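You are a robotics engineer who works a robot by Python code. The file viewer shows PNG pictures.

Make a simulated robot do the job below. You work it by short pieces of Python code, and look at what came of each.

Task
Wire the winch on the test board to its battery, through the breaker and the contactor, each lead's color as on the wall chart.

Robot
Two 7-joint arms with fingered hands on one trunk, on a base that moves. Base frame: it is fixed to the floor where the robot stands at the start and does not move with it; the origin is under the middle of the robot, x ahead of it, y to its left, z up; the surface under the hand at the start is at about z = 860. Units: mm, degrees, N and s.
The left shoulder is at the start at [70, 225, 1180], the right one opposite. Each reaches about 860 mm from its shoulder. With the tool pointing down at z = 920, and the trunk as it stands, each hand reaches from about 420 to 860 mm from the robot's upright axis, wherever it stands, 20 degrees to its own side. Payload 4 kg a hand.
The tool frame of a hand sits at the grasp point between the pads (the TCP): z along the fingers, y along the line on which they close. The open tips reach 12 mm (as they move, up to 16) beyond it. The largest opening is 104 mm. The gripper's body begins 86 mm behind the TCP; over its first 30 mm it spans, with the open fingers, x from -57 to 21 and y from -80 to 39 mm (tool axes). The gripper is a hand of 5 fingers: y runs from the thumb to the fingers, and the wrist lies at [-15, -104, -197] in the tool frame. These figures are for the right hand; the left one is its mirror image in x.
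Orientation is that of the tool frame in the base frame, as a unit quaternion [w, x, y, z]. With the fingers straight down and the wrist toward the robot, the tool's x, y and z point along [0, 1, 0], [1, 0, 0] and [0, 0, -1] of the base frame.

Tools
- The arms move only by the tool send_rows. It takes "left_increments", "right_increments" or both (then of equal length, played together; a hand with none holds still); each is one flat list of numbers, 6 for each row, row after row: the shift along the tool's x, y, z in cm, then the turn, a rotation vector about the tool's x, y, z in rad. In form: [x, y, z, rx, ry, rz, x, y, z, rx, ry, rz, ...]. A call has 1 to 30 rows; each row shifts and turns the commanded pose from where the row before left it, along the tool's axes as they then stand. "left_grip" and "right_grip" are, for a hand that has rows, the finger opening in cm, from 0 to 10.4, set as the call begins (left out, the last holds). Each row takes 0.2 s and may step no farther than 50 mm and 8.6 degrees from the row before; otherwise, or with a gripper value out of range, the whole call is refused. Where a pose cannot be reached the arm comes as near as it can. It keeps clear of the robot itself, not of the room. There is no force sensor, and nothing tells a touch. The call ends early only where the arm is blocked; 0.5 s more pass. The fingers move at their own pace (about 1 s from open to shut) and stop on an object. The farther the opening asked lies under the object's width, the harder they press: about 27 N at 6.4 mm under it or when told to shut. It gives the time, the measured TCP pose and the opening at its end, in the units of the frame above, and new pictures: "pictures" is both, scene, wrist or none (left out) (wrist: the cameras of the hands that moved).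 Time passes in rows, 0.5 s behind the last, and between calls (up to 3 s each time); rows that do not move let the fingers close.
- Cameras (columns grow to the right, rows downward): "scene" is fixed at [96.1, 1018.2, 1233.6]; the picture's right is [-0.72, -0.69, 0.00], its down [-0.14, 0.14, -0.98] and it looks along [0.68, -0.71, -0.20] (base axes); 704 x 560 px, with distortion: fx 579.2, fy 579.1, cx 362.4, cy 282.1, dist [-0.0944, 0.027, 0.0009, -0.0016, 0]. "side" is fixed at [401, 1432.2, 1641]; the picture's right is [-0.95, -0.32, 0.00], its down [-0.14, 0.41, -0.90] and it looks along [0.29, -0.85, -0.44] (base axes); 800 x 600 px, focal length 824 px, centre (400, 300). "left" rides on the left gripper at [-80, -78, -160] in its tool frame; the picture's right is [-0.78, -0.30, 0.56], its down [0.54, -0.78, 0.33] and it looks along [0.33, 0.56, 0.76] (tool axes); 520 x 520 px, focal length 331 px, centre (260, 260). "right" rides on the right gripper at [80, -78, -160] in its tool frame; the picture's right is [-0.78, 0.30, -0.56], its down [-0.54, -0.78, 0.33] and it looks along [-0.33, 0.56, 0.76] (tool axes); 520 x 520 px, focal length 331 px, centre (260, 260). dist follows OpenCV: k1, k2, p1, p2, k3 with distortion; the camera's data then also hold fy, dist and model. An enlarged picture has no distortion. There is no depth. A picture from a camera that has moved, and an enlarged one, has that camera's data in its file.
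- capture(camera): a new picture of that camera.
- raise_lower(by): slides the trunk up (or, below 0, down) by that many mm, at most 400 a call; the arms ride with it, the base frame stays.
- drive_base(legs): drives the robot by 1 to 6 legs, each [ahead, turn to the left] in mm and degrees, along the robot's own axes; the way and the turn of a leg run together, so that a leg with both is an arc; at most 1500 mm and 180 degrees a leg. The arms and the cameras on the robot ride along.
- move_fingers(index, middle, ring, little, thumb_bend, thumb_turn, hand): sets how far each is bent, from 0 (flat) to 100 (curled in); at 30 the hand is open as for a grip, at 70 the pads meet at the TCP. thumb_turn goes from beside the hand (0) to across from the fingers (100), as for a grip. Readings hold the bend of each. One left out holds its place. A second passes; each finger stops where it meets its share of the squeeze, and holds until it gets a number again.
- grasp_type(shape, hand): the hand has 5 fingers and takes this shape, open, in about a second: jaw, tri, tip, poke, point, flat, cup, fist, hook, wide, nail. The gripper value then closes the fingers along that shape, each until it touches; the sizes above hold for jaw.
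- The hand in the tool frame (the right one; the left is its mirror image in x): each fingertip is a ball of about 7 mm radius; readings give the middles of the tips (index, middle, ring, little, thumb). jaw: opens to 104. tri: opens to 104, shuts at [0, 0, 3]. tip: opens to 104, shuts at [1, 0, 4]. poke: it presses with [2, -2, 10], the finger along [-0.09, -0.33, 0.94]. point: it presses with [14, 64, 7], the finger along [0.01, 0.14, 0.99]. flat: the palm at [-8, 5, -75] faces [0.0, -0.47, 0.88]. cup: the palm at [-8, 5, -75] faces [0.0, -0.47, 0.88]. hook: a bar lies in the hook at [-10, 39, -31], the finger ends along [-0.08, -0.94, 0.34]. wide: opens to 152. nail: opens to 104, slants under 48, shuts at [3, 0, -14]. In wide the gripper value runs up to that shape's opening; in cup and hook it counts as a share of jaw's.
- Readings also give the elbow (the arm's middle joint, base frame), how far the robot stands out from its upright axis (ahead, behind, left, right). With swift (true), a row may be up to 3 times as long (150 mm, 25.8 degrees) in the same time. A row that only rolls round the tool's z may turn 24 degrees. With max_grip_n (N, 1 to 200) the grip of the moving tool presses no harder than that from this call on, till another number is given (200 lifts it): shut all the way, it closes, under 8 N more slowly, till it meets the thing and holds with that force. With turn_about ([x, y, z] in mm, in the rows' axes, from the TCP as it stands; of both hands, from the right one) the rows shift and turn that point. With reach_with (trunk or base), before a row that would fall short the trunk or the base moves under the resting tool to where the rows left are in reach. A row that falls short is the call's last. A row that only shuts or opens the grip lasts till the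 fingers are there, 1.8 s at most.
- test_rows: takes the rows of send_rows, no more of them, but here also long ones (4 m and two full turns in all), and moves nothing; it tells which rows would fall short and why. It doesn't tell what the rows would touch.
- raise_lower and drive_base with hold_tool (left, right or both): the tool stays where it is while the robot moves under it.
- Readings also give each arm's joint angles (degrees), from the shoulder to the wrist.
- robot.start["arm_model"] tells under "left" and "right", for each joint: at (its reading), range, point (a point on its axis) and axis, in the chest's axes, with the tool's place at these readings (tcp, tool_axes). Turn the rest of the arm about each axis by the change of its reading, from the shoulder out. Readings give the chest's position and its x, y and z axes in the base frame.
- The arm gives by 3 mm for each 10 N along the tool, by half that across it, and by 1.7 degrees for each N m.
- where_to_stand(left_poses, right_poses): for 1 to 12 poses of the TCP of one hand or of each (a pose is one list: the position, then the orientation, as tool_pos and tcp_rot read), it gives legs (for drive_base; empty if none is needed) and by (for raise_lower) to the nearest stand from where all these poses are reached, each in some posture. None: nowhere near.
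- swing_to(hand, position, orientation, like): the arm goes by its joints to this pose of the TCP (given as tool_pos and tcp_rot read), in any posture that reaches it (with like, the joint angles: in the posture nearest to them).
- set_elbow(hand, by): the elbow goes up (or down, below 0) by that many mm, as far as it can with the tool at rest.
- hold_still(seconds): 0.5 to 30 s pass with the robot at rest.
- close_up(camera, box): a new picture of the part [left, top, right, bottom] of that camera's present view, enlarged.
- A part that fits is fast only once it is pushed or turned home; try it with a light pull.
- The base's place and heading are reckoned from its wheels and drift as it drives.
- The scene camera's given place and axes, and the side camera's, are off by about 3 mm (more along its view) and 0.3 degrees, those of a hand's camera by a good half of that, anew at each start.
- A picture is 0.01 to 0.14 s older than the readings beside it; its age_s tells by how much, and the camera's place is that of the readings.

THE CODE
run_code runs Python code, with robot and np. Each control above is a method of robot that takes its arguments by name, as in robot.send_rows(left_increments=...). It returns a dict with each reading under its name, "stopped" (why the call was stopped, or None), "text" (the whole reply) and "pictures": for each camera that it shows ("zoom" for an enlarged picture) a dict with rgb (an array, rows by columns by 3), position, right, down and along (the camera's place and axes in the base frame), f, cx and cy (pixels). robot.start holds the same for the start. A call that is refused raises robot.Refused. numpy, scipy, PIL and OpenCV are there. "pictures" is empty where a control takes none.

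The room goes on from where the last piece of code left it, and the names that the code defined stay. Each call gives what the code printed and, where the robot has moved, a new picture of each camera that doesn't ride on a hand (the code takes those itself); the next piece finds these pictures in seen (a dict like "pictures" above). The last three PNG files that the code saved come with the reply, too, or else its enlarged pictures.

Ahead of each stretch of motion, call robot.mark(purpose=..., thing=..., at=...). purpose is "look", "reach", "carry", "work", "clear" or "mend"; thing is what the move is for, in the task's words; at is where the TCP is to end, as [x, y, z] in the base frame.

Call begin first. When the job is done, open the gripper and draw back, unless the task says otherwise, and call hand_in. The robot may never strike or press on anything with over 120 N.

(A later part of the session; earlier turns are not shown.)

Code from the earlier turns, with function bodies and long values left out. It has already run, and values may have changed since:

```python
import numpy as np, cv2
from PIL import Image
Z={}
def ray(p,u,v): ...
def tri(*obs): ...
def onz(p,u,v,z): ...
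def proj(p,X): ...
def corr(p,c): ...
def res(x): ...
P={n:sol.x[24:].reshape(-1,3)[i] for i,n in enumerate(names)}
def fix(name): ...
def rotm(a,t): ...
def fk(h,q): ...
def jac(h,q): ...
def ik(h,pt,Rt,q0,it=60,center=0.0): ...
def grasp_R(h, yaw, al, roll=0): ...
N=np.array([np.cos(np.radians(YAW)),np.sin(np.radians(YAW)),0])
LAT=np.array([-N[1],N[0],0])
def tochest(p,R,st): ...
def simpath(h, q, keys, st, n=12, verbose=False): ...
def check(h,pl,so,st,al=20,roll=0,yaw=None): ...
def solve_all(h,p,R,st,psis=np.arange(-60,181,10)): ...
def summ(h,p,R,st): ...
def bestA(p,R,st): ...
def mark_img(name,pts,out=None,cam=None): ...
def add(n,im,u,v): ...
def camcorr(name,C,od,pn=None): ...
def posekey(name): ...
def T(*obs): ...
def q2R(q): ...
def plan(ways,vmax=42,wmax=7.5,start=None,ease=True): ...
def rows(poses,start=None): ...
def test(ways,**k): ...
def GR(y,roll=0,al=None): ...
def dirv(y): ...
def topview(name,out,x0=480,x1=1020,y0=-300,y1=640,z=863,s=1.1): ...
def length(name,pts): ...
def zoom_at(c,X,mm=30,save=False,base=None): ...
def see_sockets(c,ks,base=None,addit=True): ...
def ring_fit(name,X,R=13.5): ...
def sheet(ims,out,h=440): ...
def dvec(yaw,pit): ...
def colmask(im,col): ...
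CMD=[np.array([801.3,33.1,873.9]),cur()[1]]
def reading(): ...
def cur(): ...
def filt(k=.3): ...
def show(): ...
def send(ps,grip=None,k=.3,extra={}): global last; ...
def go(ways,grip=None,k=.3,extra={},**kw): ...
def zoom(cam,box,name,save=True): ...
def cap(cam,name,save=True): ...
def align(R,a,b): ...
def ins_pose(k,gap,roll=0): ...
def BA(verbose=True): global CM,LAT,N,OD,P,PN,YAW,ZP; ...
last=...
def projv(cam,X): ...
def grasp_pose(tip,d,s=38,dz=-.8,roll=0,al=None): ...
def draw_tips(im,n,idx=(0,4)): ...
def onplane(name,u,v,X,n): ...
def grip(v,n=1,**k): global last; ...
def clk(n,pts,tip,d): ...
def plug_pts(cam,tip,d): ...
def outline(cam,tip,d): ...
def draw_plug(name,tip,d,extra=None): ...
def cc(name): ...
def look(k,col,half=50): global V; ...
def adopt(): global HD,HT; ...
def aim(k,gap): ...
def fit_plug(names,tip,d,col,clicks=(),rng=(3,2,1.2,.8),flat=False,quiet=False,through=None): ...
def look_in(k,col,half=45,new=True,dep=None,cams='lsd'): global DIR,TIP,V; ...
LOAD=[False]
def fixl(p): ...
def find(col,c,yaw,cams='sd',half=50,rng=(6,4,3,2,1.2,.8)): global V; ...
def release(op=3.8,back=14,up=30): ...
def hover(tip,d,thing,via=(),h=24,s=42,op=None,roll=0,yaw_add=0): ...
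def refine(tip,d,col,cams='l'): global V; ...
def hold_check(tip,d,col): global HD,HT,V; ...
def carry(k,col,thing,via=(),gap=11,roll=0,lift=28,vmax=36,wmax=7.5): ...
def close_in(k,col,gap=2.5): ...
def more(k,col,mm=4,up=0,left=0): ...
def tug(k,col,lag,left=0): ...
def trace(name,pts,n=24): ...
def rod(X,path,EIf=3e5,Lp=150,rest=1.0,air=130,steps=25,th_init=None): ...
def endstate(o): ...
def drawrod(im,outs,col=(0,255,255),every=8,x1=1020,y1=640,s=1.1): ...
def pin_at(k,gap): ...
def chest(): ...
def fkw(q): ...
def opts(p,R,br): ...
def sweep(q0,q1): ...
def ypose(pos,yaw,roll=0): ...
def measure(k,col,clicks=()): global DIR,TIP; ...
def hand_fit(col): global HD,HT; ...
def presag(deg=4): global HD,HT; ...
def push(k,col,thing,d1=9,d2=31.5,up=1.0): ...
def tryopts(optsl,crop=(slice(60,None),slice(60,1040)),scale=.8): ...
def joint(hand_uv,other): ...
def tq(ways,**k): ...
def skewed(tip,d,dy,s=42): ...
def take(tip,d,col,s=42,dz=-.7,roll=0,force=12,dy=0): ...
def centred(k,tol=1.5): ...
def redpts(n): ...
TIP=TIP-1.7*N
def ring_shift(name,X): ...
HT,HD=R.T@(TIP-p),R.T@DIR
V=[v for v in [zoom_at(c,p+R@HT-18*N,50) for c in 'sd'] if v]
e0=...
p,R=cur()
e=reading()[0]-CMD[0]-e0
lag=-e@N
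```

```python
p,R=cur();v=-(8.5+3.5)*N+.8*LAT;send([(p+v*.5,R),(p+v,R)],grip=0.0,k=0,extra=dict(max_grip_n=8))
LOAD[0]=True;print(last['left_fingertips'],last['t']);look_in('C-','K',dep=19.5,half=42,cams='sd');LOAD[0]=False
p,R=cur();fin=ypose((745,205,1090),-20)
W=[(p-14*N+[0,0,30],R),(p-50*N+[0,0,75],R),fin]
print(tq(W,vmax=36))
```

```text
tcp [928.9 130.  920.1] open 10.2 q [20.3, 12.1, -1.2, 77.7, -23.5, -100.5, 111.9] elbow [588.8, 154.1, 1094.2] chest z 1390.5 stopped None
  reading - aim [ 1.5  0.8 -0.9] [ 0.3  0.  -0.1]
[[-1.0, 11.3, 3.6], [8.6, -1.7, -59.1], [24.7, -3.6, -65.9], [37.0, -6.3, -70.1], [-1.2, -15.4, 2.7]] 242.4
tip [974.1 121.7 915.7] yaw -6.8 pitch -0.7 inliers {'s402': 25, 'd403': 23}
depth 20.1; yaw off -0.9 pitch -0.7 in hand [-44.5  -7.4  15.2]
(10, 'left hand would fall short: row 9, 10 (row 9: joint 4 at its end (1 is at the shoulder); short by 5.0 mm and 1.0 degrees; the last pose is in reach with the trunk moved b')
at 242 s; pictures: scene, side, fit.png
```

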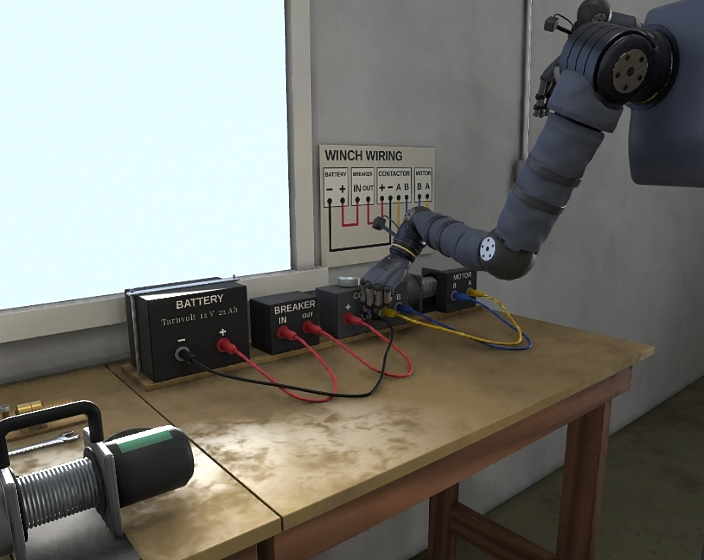

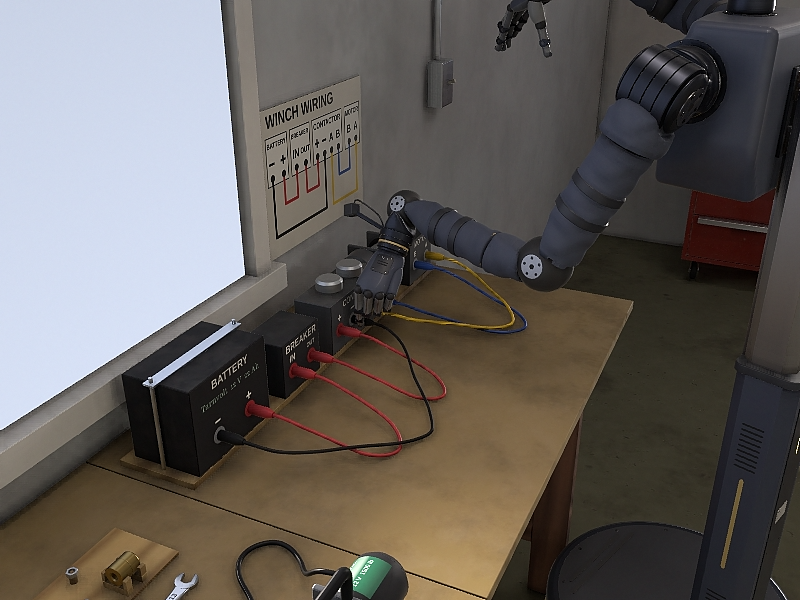

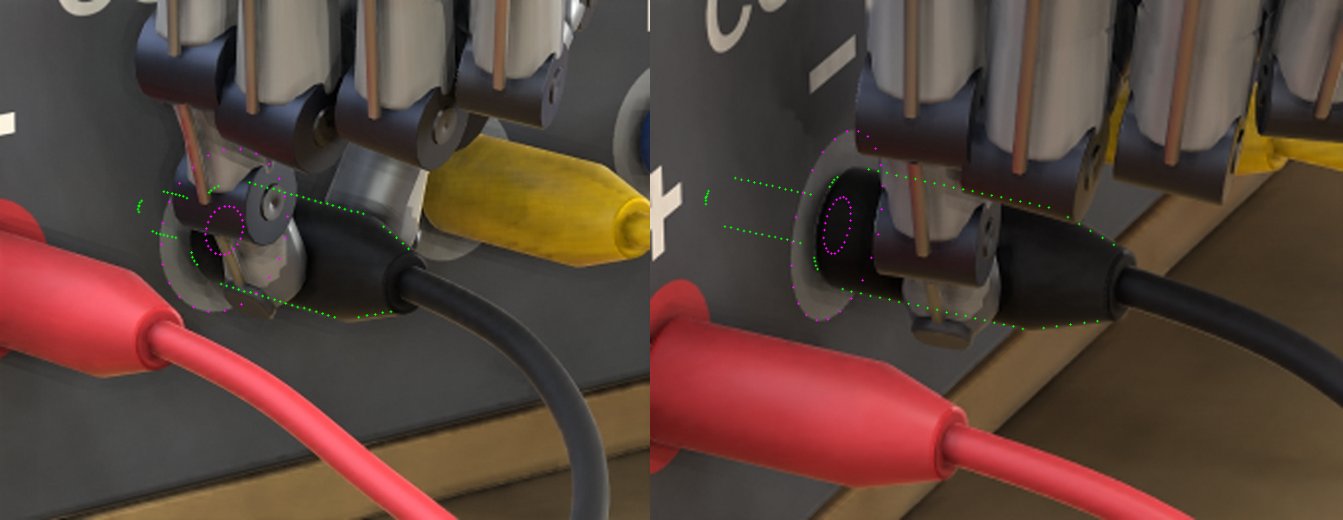

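```python
p,R=cur();ok=None
for fin in [(np.array([800.,270,1085]),GR(-8,0,38)),(np.array([820.,290,1075]),GR(-6,0,40)),(np.array([830.,250,1060]),GR(-6,0,40))]:
    W=[(p-14*N+[0,0,30],R),(p-45*N+[0,0,70],R),fin]
    r=tq(W,vmax=36);print(r)
    if 'every row' in r[1]:ok=fin;break
if ok is not None:
    release(op=3.3)
    robot.mark(purpose='clear',thing='the wired test board',at=[float(v) for v in ok[0]])
    go([(p-45*N+[0,0,70],R),ok],vmax=36,grip=8.0)
    ims=[];res={}
    cols={'B-':'K','B+':'R','IN':'R','OUT':'R','C+':'R','C-':'K','CA':'Y','CB':'B','MB':'B','MA':'Y'}
    for k,c in cols.items():
        print(k,end=' ');look_in(k,c,dep=20,cams='sd',half=38);res[k]=(TIP-P[k])@N
        ims.append(np.array(Image.fromarray(Z[V[-1]]['rgb']).resize((400,300))))
    Image.fromarray(np.vstack([np.hstack(ims[:5]),np.hstack(ims[5:])])).save('fit.png')
    zoom('side',[110,60,660,520],'d11',save=True)
    zoom('scene',[110,130,550,420],'s11',save=True)
    print({k:round(v,1) for k,v in res.items()})
```

```text
(10, 'every row is in reach')
tcp [912.9 130.  951.3] open 35.1 q [18.3, 13.1, -1.6, 86.1, -22.9, -106.8, 110.1] elbow [579.8, 163.5, 1089.6] chest z 1390.6 stopped None
  reading - aim [-0.6 -0.6  0.3] [ 0.3 -0.1  0. ]
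tcp [ 801.6  271.2 1083.2] open 78.6 q [-21.1, 14.3, 24.5, 137.5, -18.0, -90.0, 101.4] elbow [390.1, 271.7, 1087.8] chest z 1389.8 stopped None
  reading - aim [ 1.6  1.2 -1.8] [-0.2 -0.  -0.3]
B- tip [1015.5  545.9  915.9] yaw -4.0 pitch -0.1 inliers {'s404': 4, 'd405': 23}
depth 17.7; yaw off 1.9 pitch -0.1 in hand [-33.5 303.2 239.8]
B+ tip [1009.3  465.7  916.2] yaw -5.2 pitch 0.9 inliers {'s406': 32, 'd407': 46}
depth 19.8; yaw off 0.7 pitch 0.9 in hand [-37.7 222.9 242.8]
IN tip [995.7 336.3 915.9] yaw -5.4 pitch -0.0 inliers {'s408': 36, 'd409': 46}
depth 19.6; yaw off 0.5 pitch -0.0 in hand [-41.2  93.  246. ]
OUT tip [989.5 276.5 916. ] yaw -5.7 pitch 0.2 inliers {'s410': 36, 'd411': 46}
depth 19.6; yaw off 0.1 pitch 0.2 in hand [-43.   32.8 247.4]
C+ tip [979.  171.9 916. ] yaw -5.7 pitch 0.3 inliers {'s412': 39, 'd413': 46}
depth 19.8; yaw off 0.2 pitch 0.3 in hand [-46.4 -72.2 250.1]
C- tip [973.7 121.3 915.6] yaw -8.1 pitch -0.7 inliers {'s414': 31, 'd415': 49}
depth 19.8; yaw off -2.2 pitch -0.7 in hand [ -47.6 -123.   251.6]
CA tip [968.7  72.9 915.9] yaw -4.6 pitch -0.4 inliers {'s416': 50, 'd417': 47}
depth 19.7; yaw off 1.3 pitch -0.4 in hand [ -49.2 -171.7  252.6]
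CB tip [962.8  22.  915.6] yaw -7.4 pitch -1.0 inliers {'s418': 48, 'd419': 45}
depth 19.1; yaw off -1.5 pitch -1.0 in hand [ -50.  -222.9  253.7]
MB tip [ 942.4 -171.9  915.6] yaw -7.5 pitch -1.0 inliers {'s420': 46, 'd421': 3}
depth 18.8; yaw off -1.6 pitch -1.0 in hand [ -55.5 -417.7  258.2]
MA tip [ 937.6 -231.3  915.9] yaw -6.1 pitch -0.1 inliers {'s422': 39, 'd423': 0}
depth 20.1; yaw off -0.2 pitch -0.1 in hand [ -58.6 -477.2  260.2]
{'B-': np.float64(17.7), 'B+': np.float64(19.8), 'IN': np.float64(19.6), 'OUT': np.float64(19.6), 'C+': np.float64(19.8), 'C-': np.float64(19.8), 'CA': np.float64(19.7), 'CB': np.float64(19.1), 'MB': np.float64(18.8), 'MA': np.float64(20.1)}
at 247 s; pictures: scene, side, fit.png, d11.png, s11.png
```

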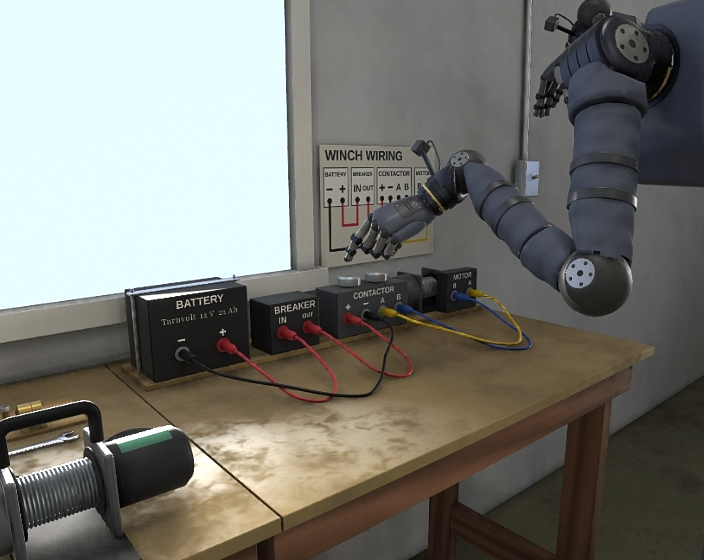

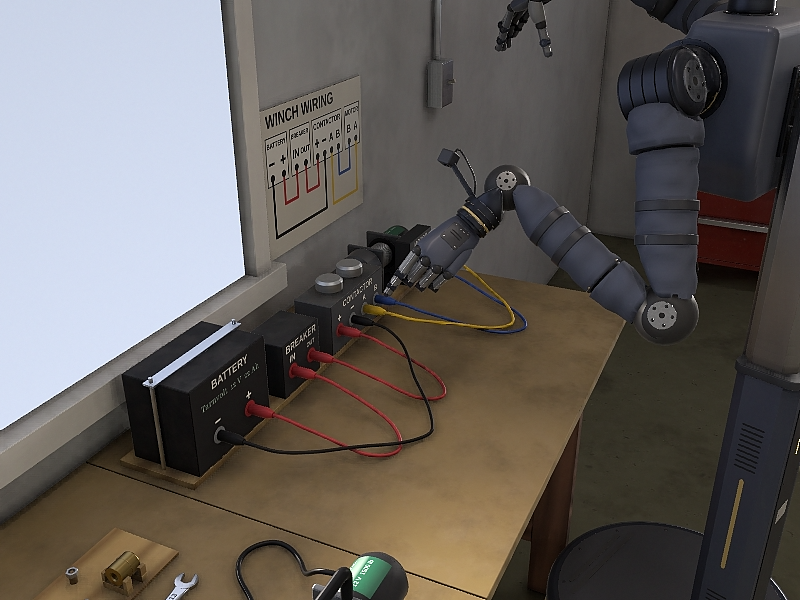

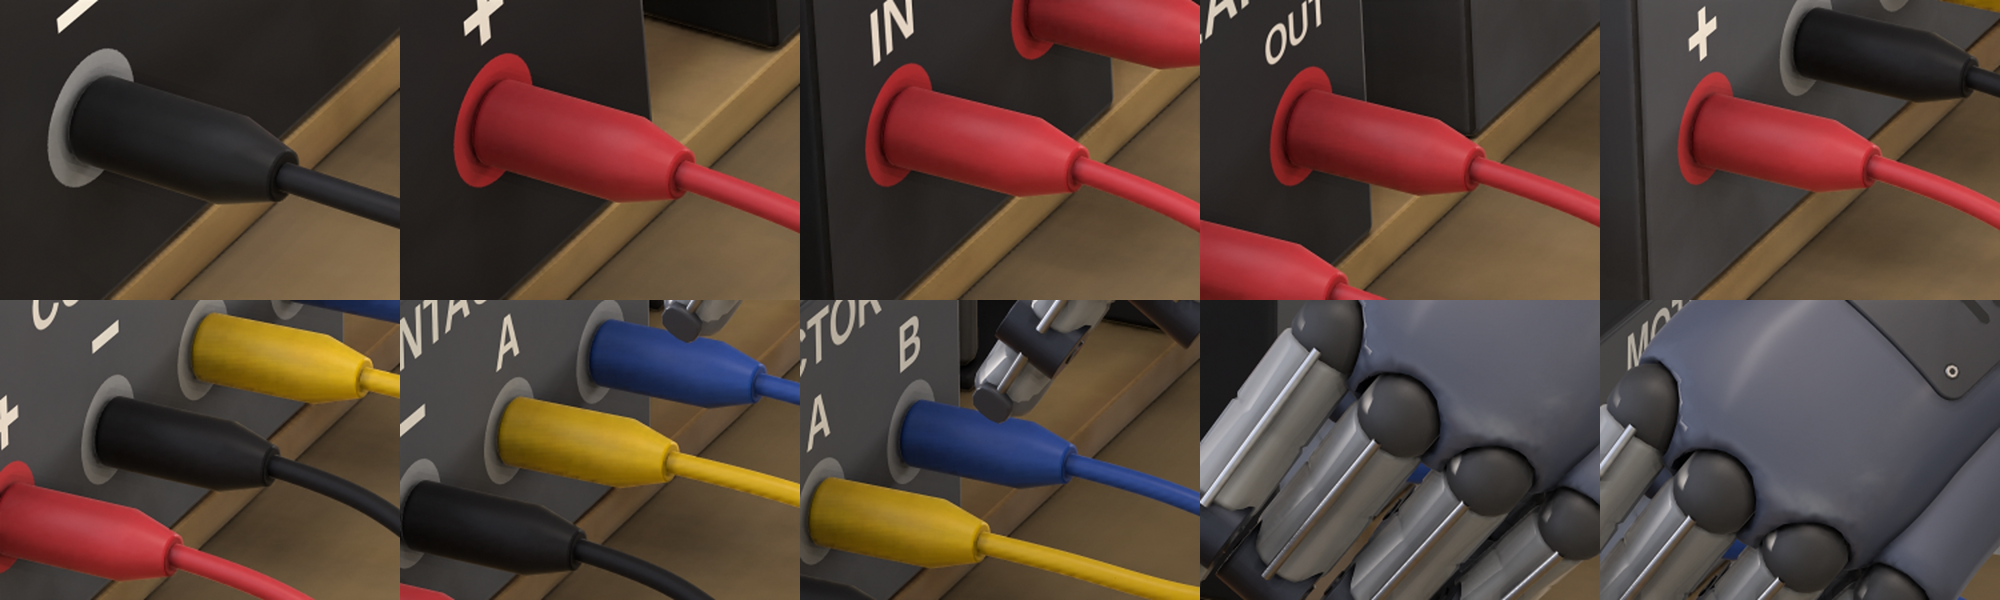

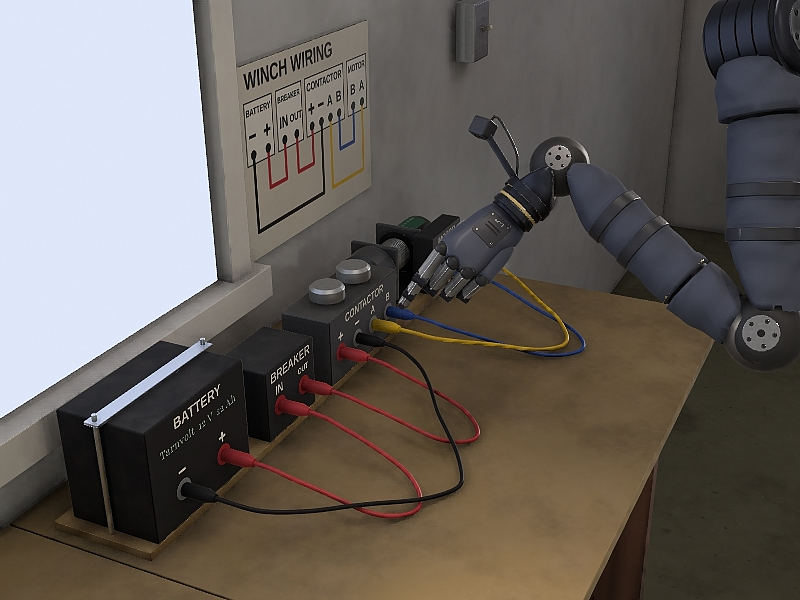

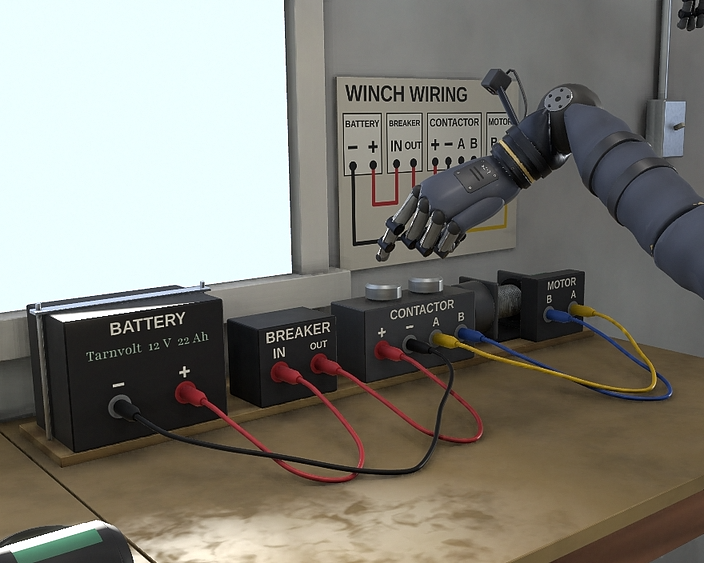

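```python
ims=[]
for k,c in (('B-','d'),('B+','d'),('B-','s'),('MB','s'),('MA','s'),('CB','s')):
    n=zoom_at(c,P[k]-20*N,32);raw=Z[n]['rgb']
    im=np.array(draw_plug(n,P[k]+19.7*N,N,P[k])).astype('f4')
    im=(255*(im/255)**.65).astype('u1');ims.append(np.array(Image.fromarray(im).resize((640,490))))
Image.fromarray(np.vstack([np.hstack(ims[:3]),np.hstack(ims[3:])])).save('fit.png')
```

```text
at 247 s; pictures: fit.png
```

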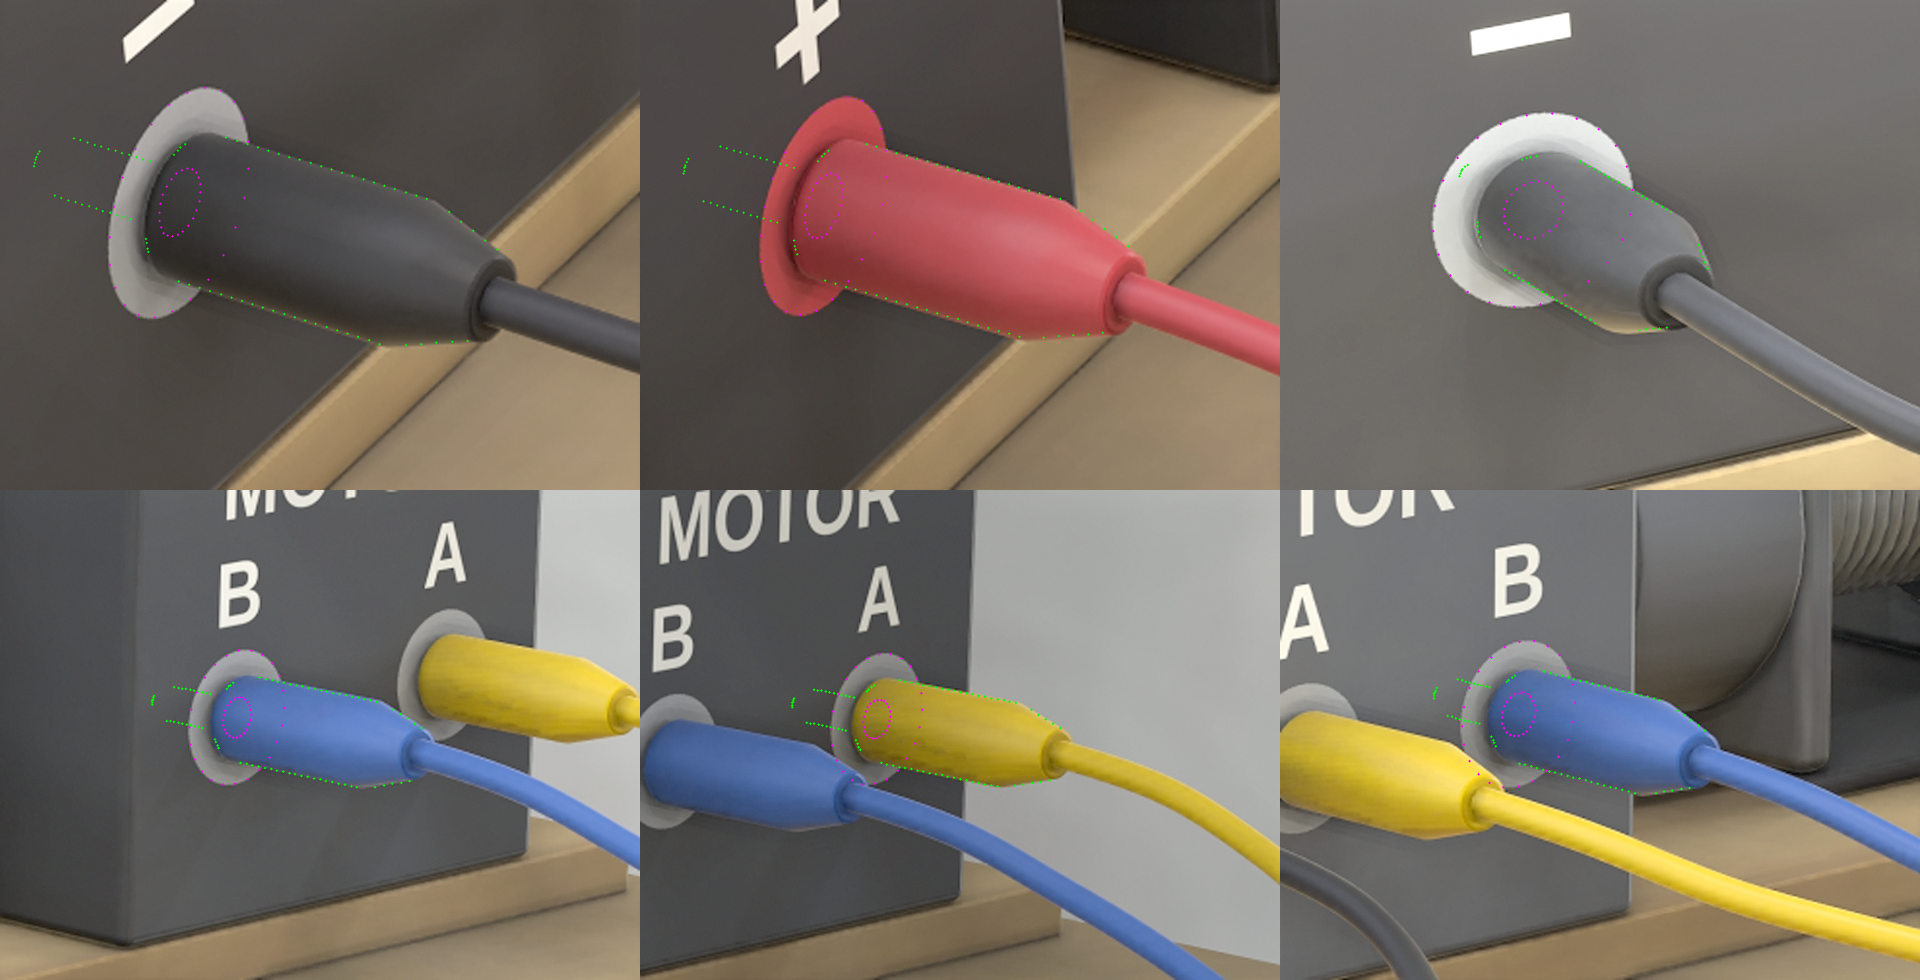

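Request:
hand_in()

```text
Handed in.
```

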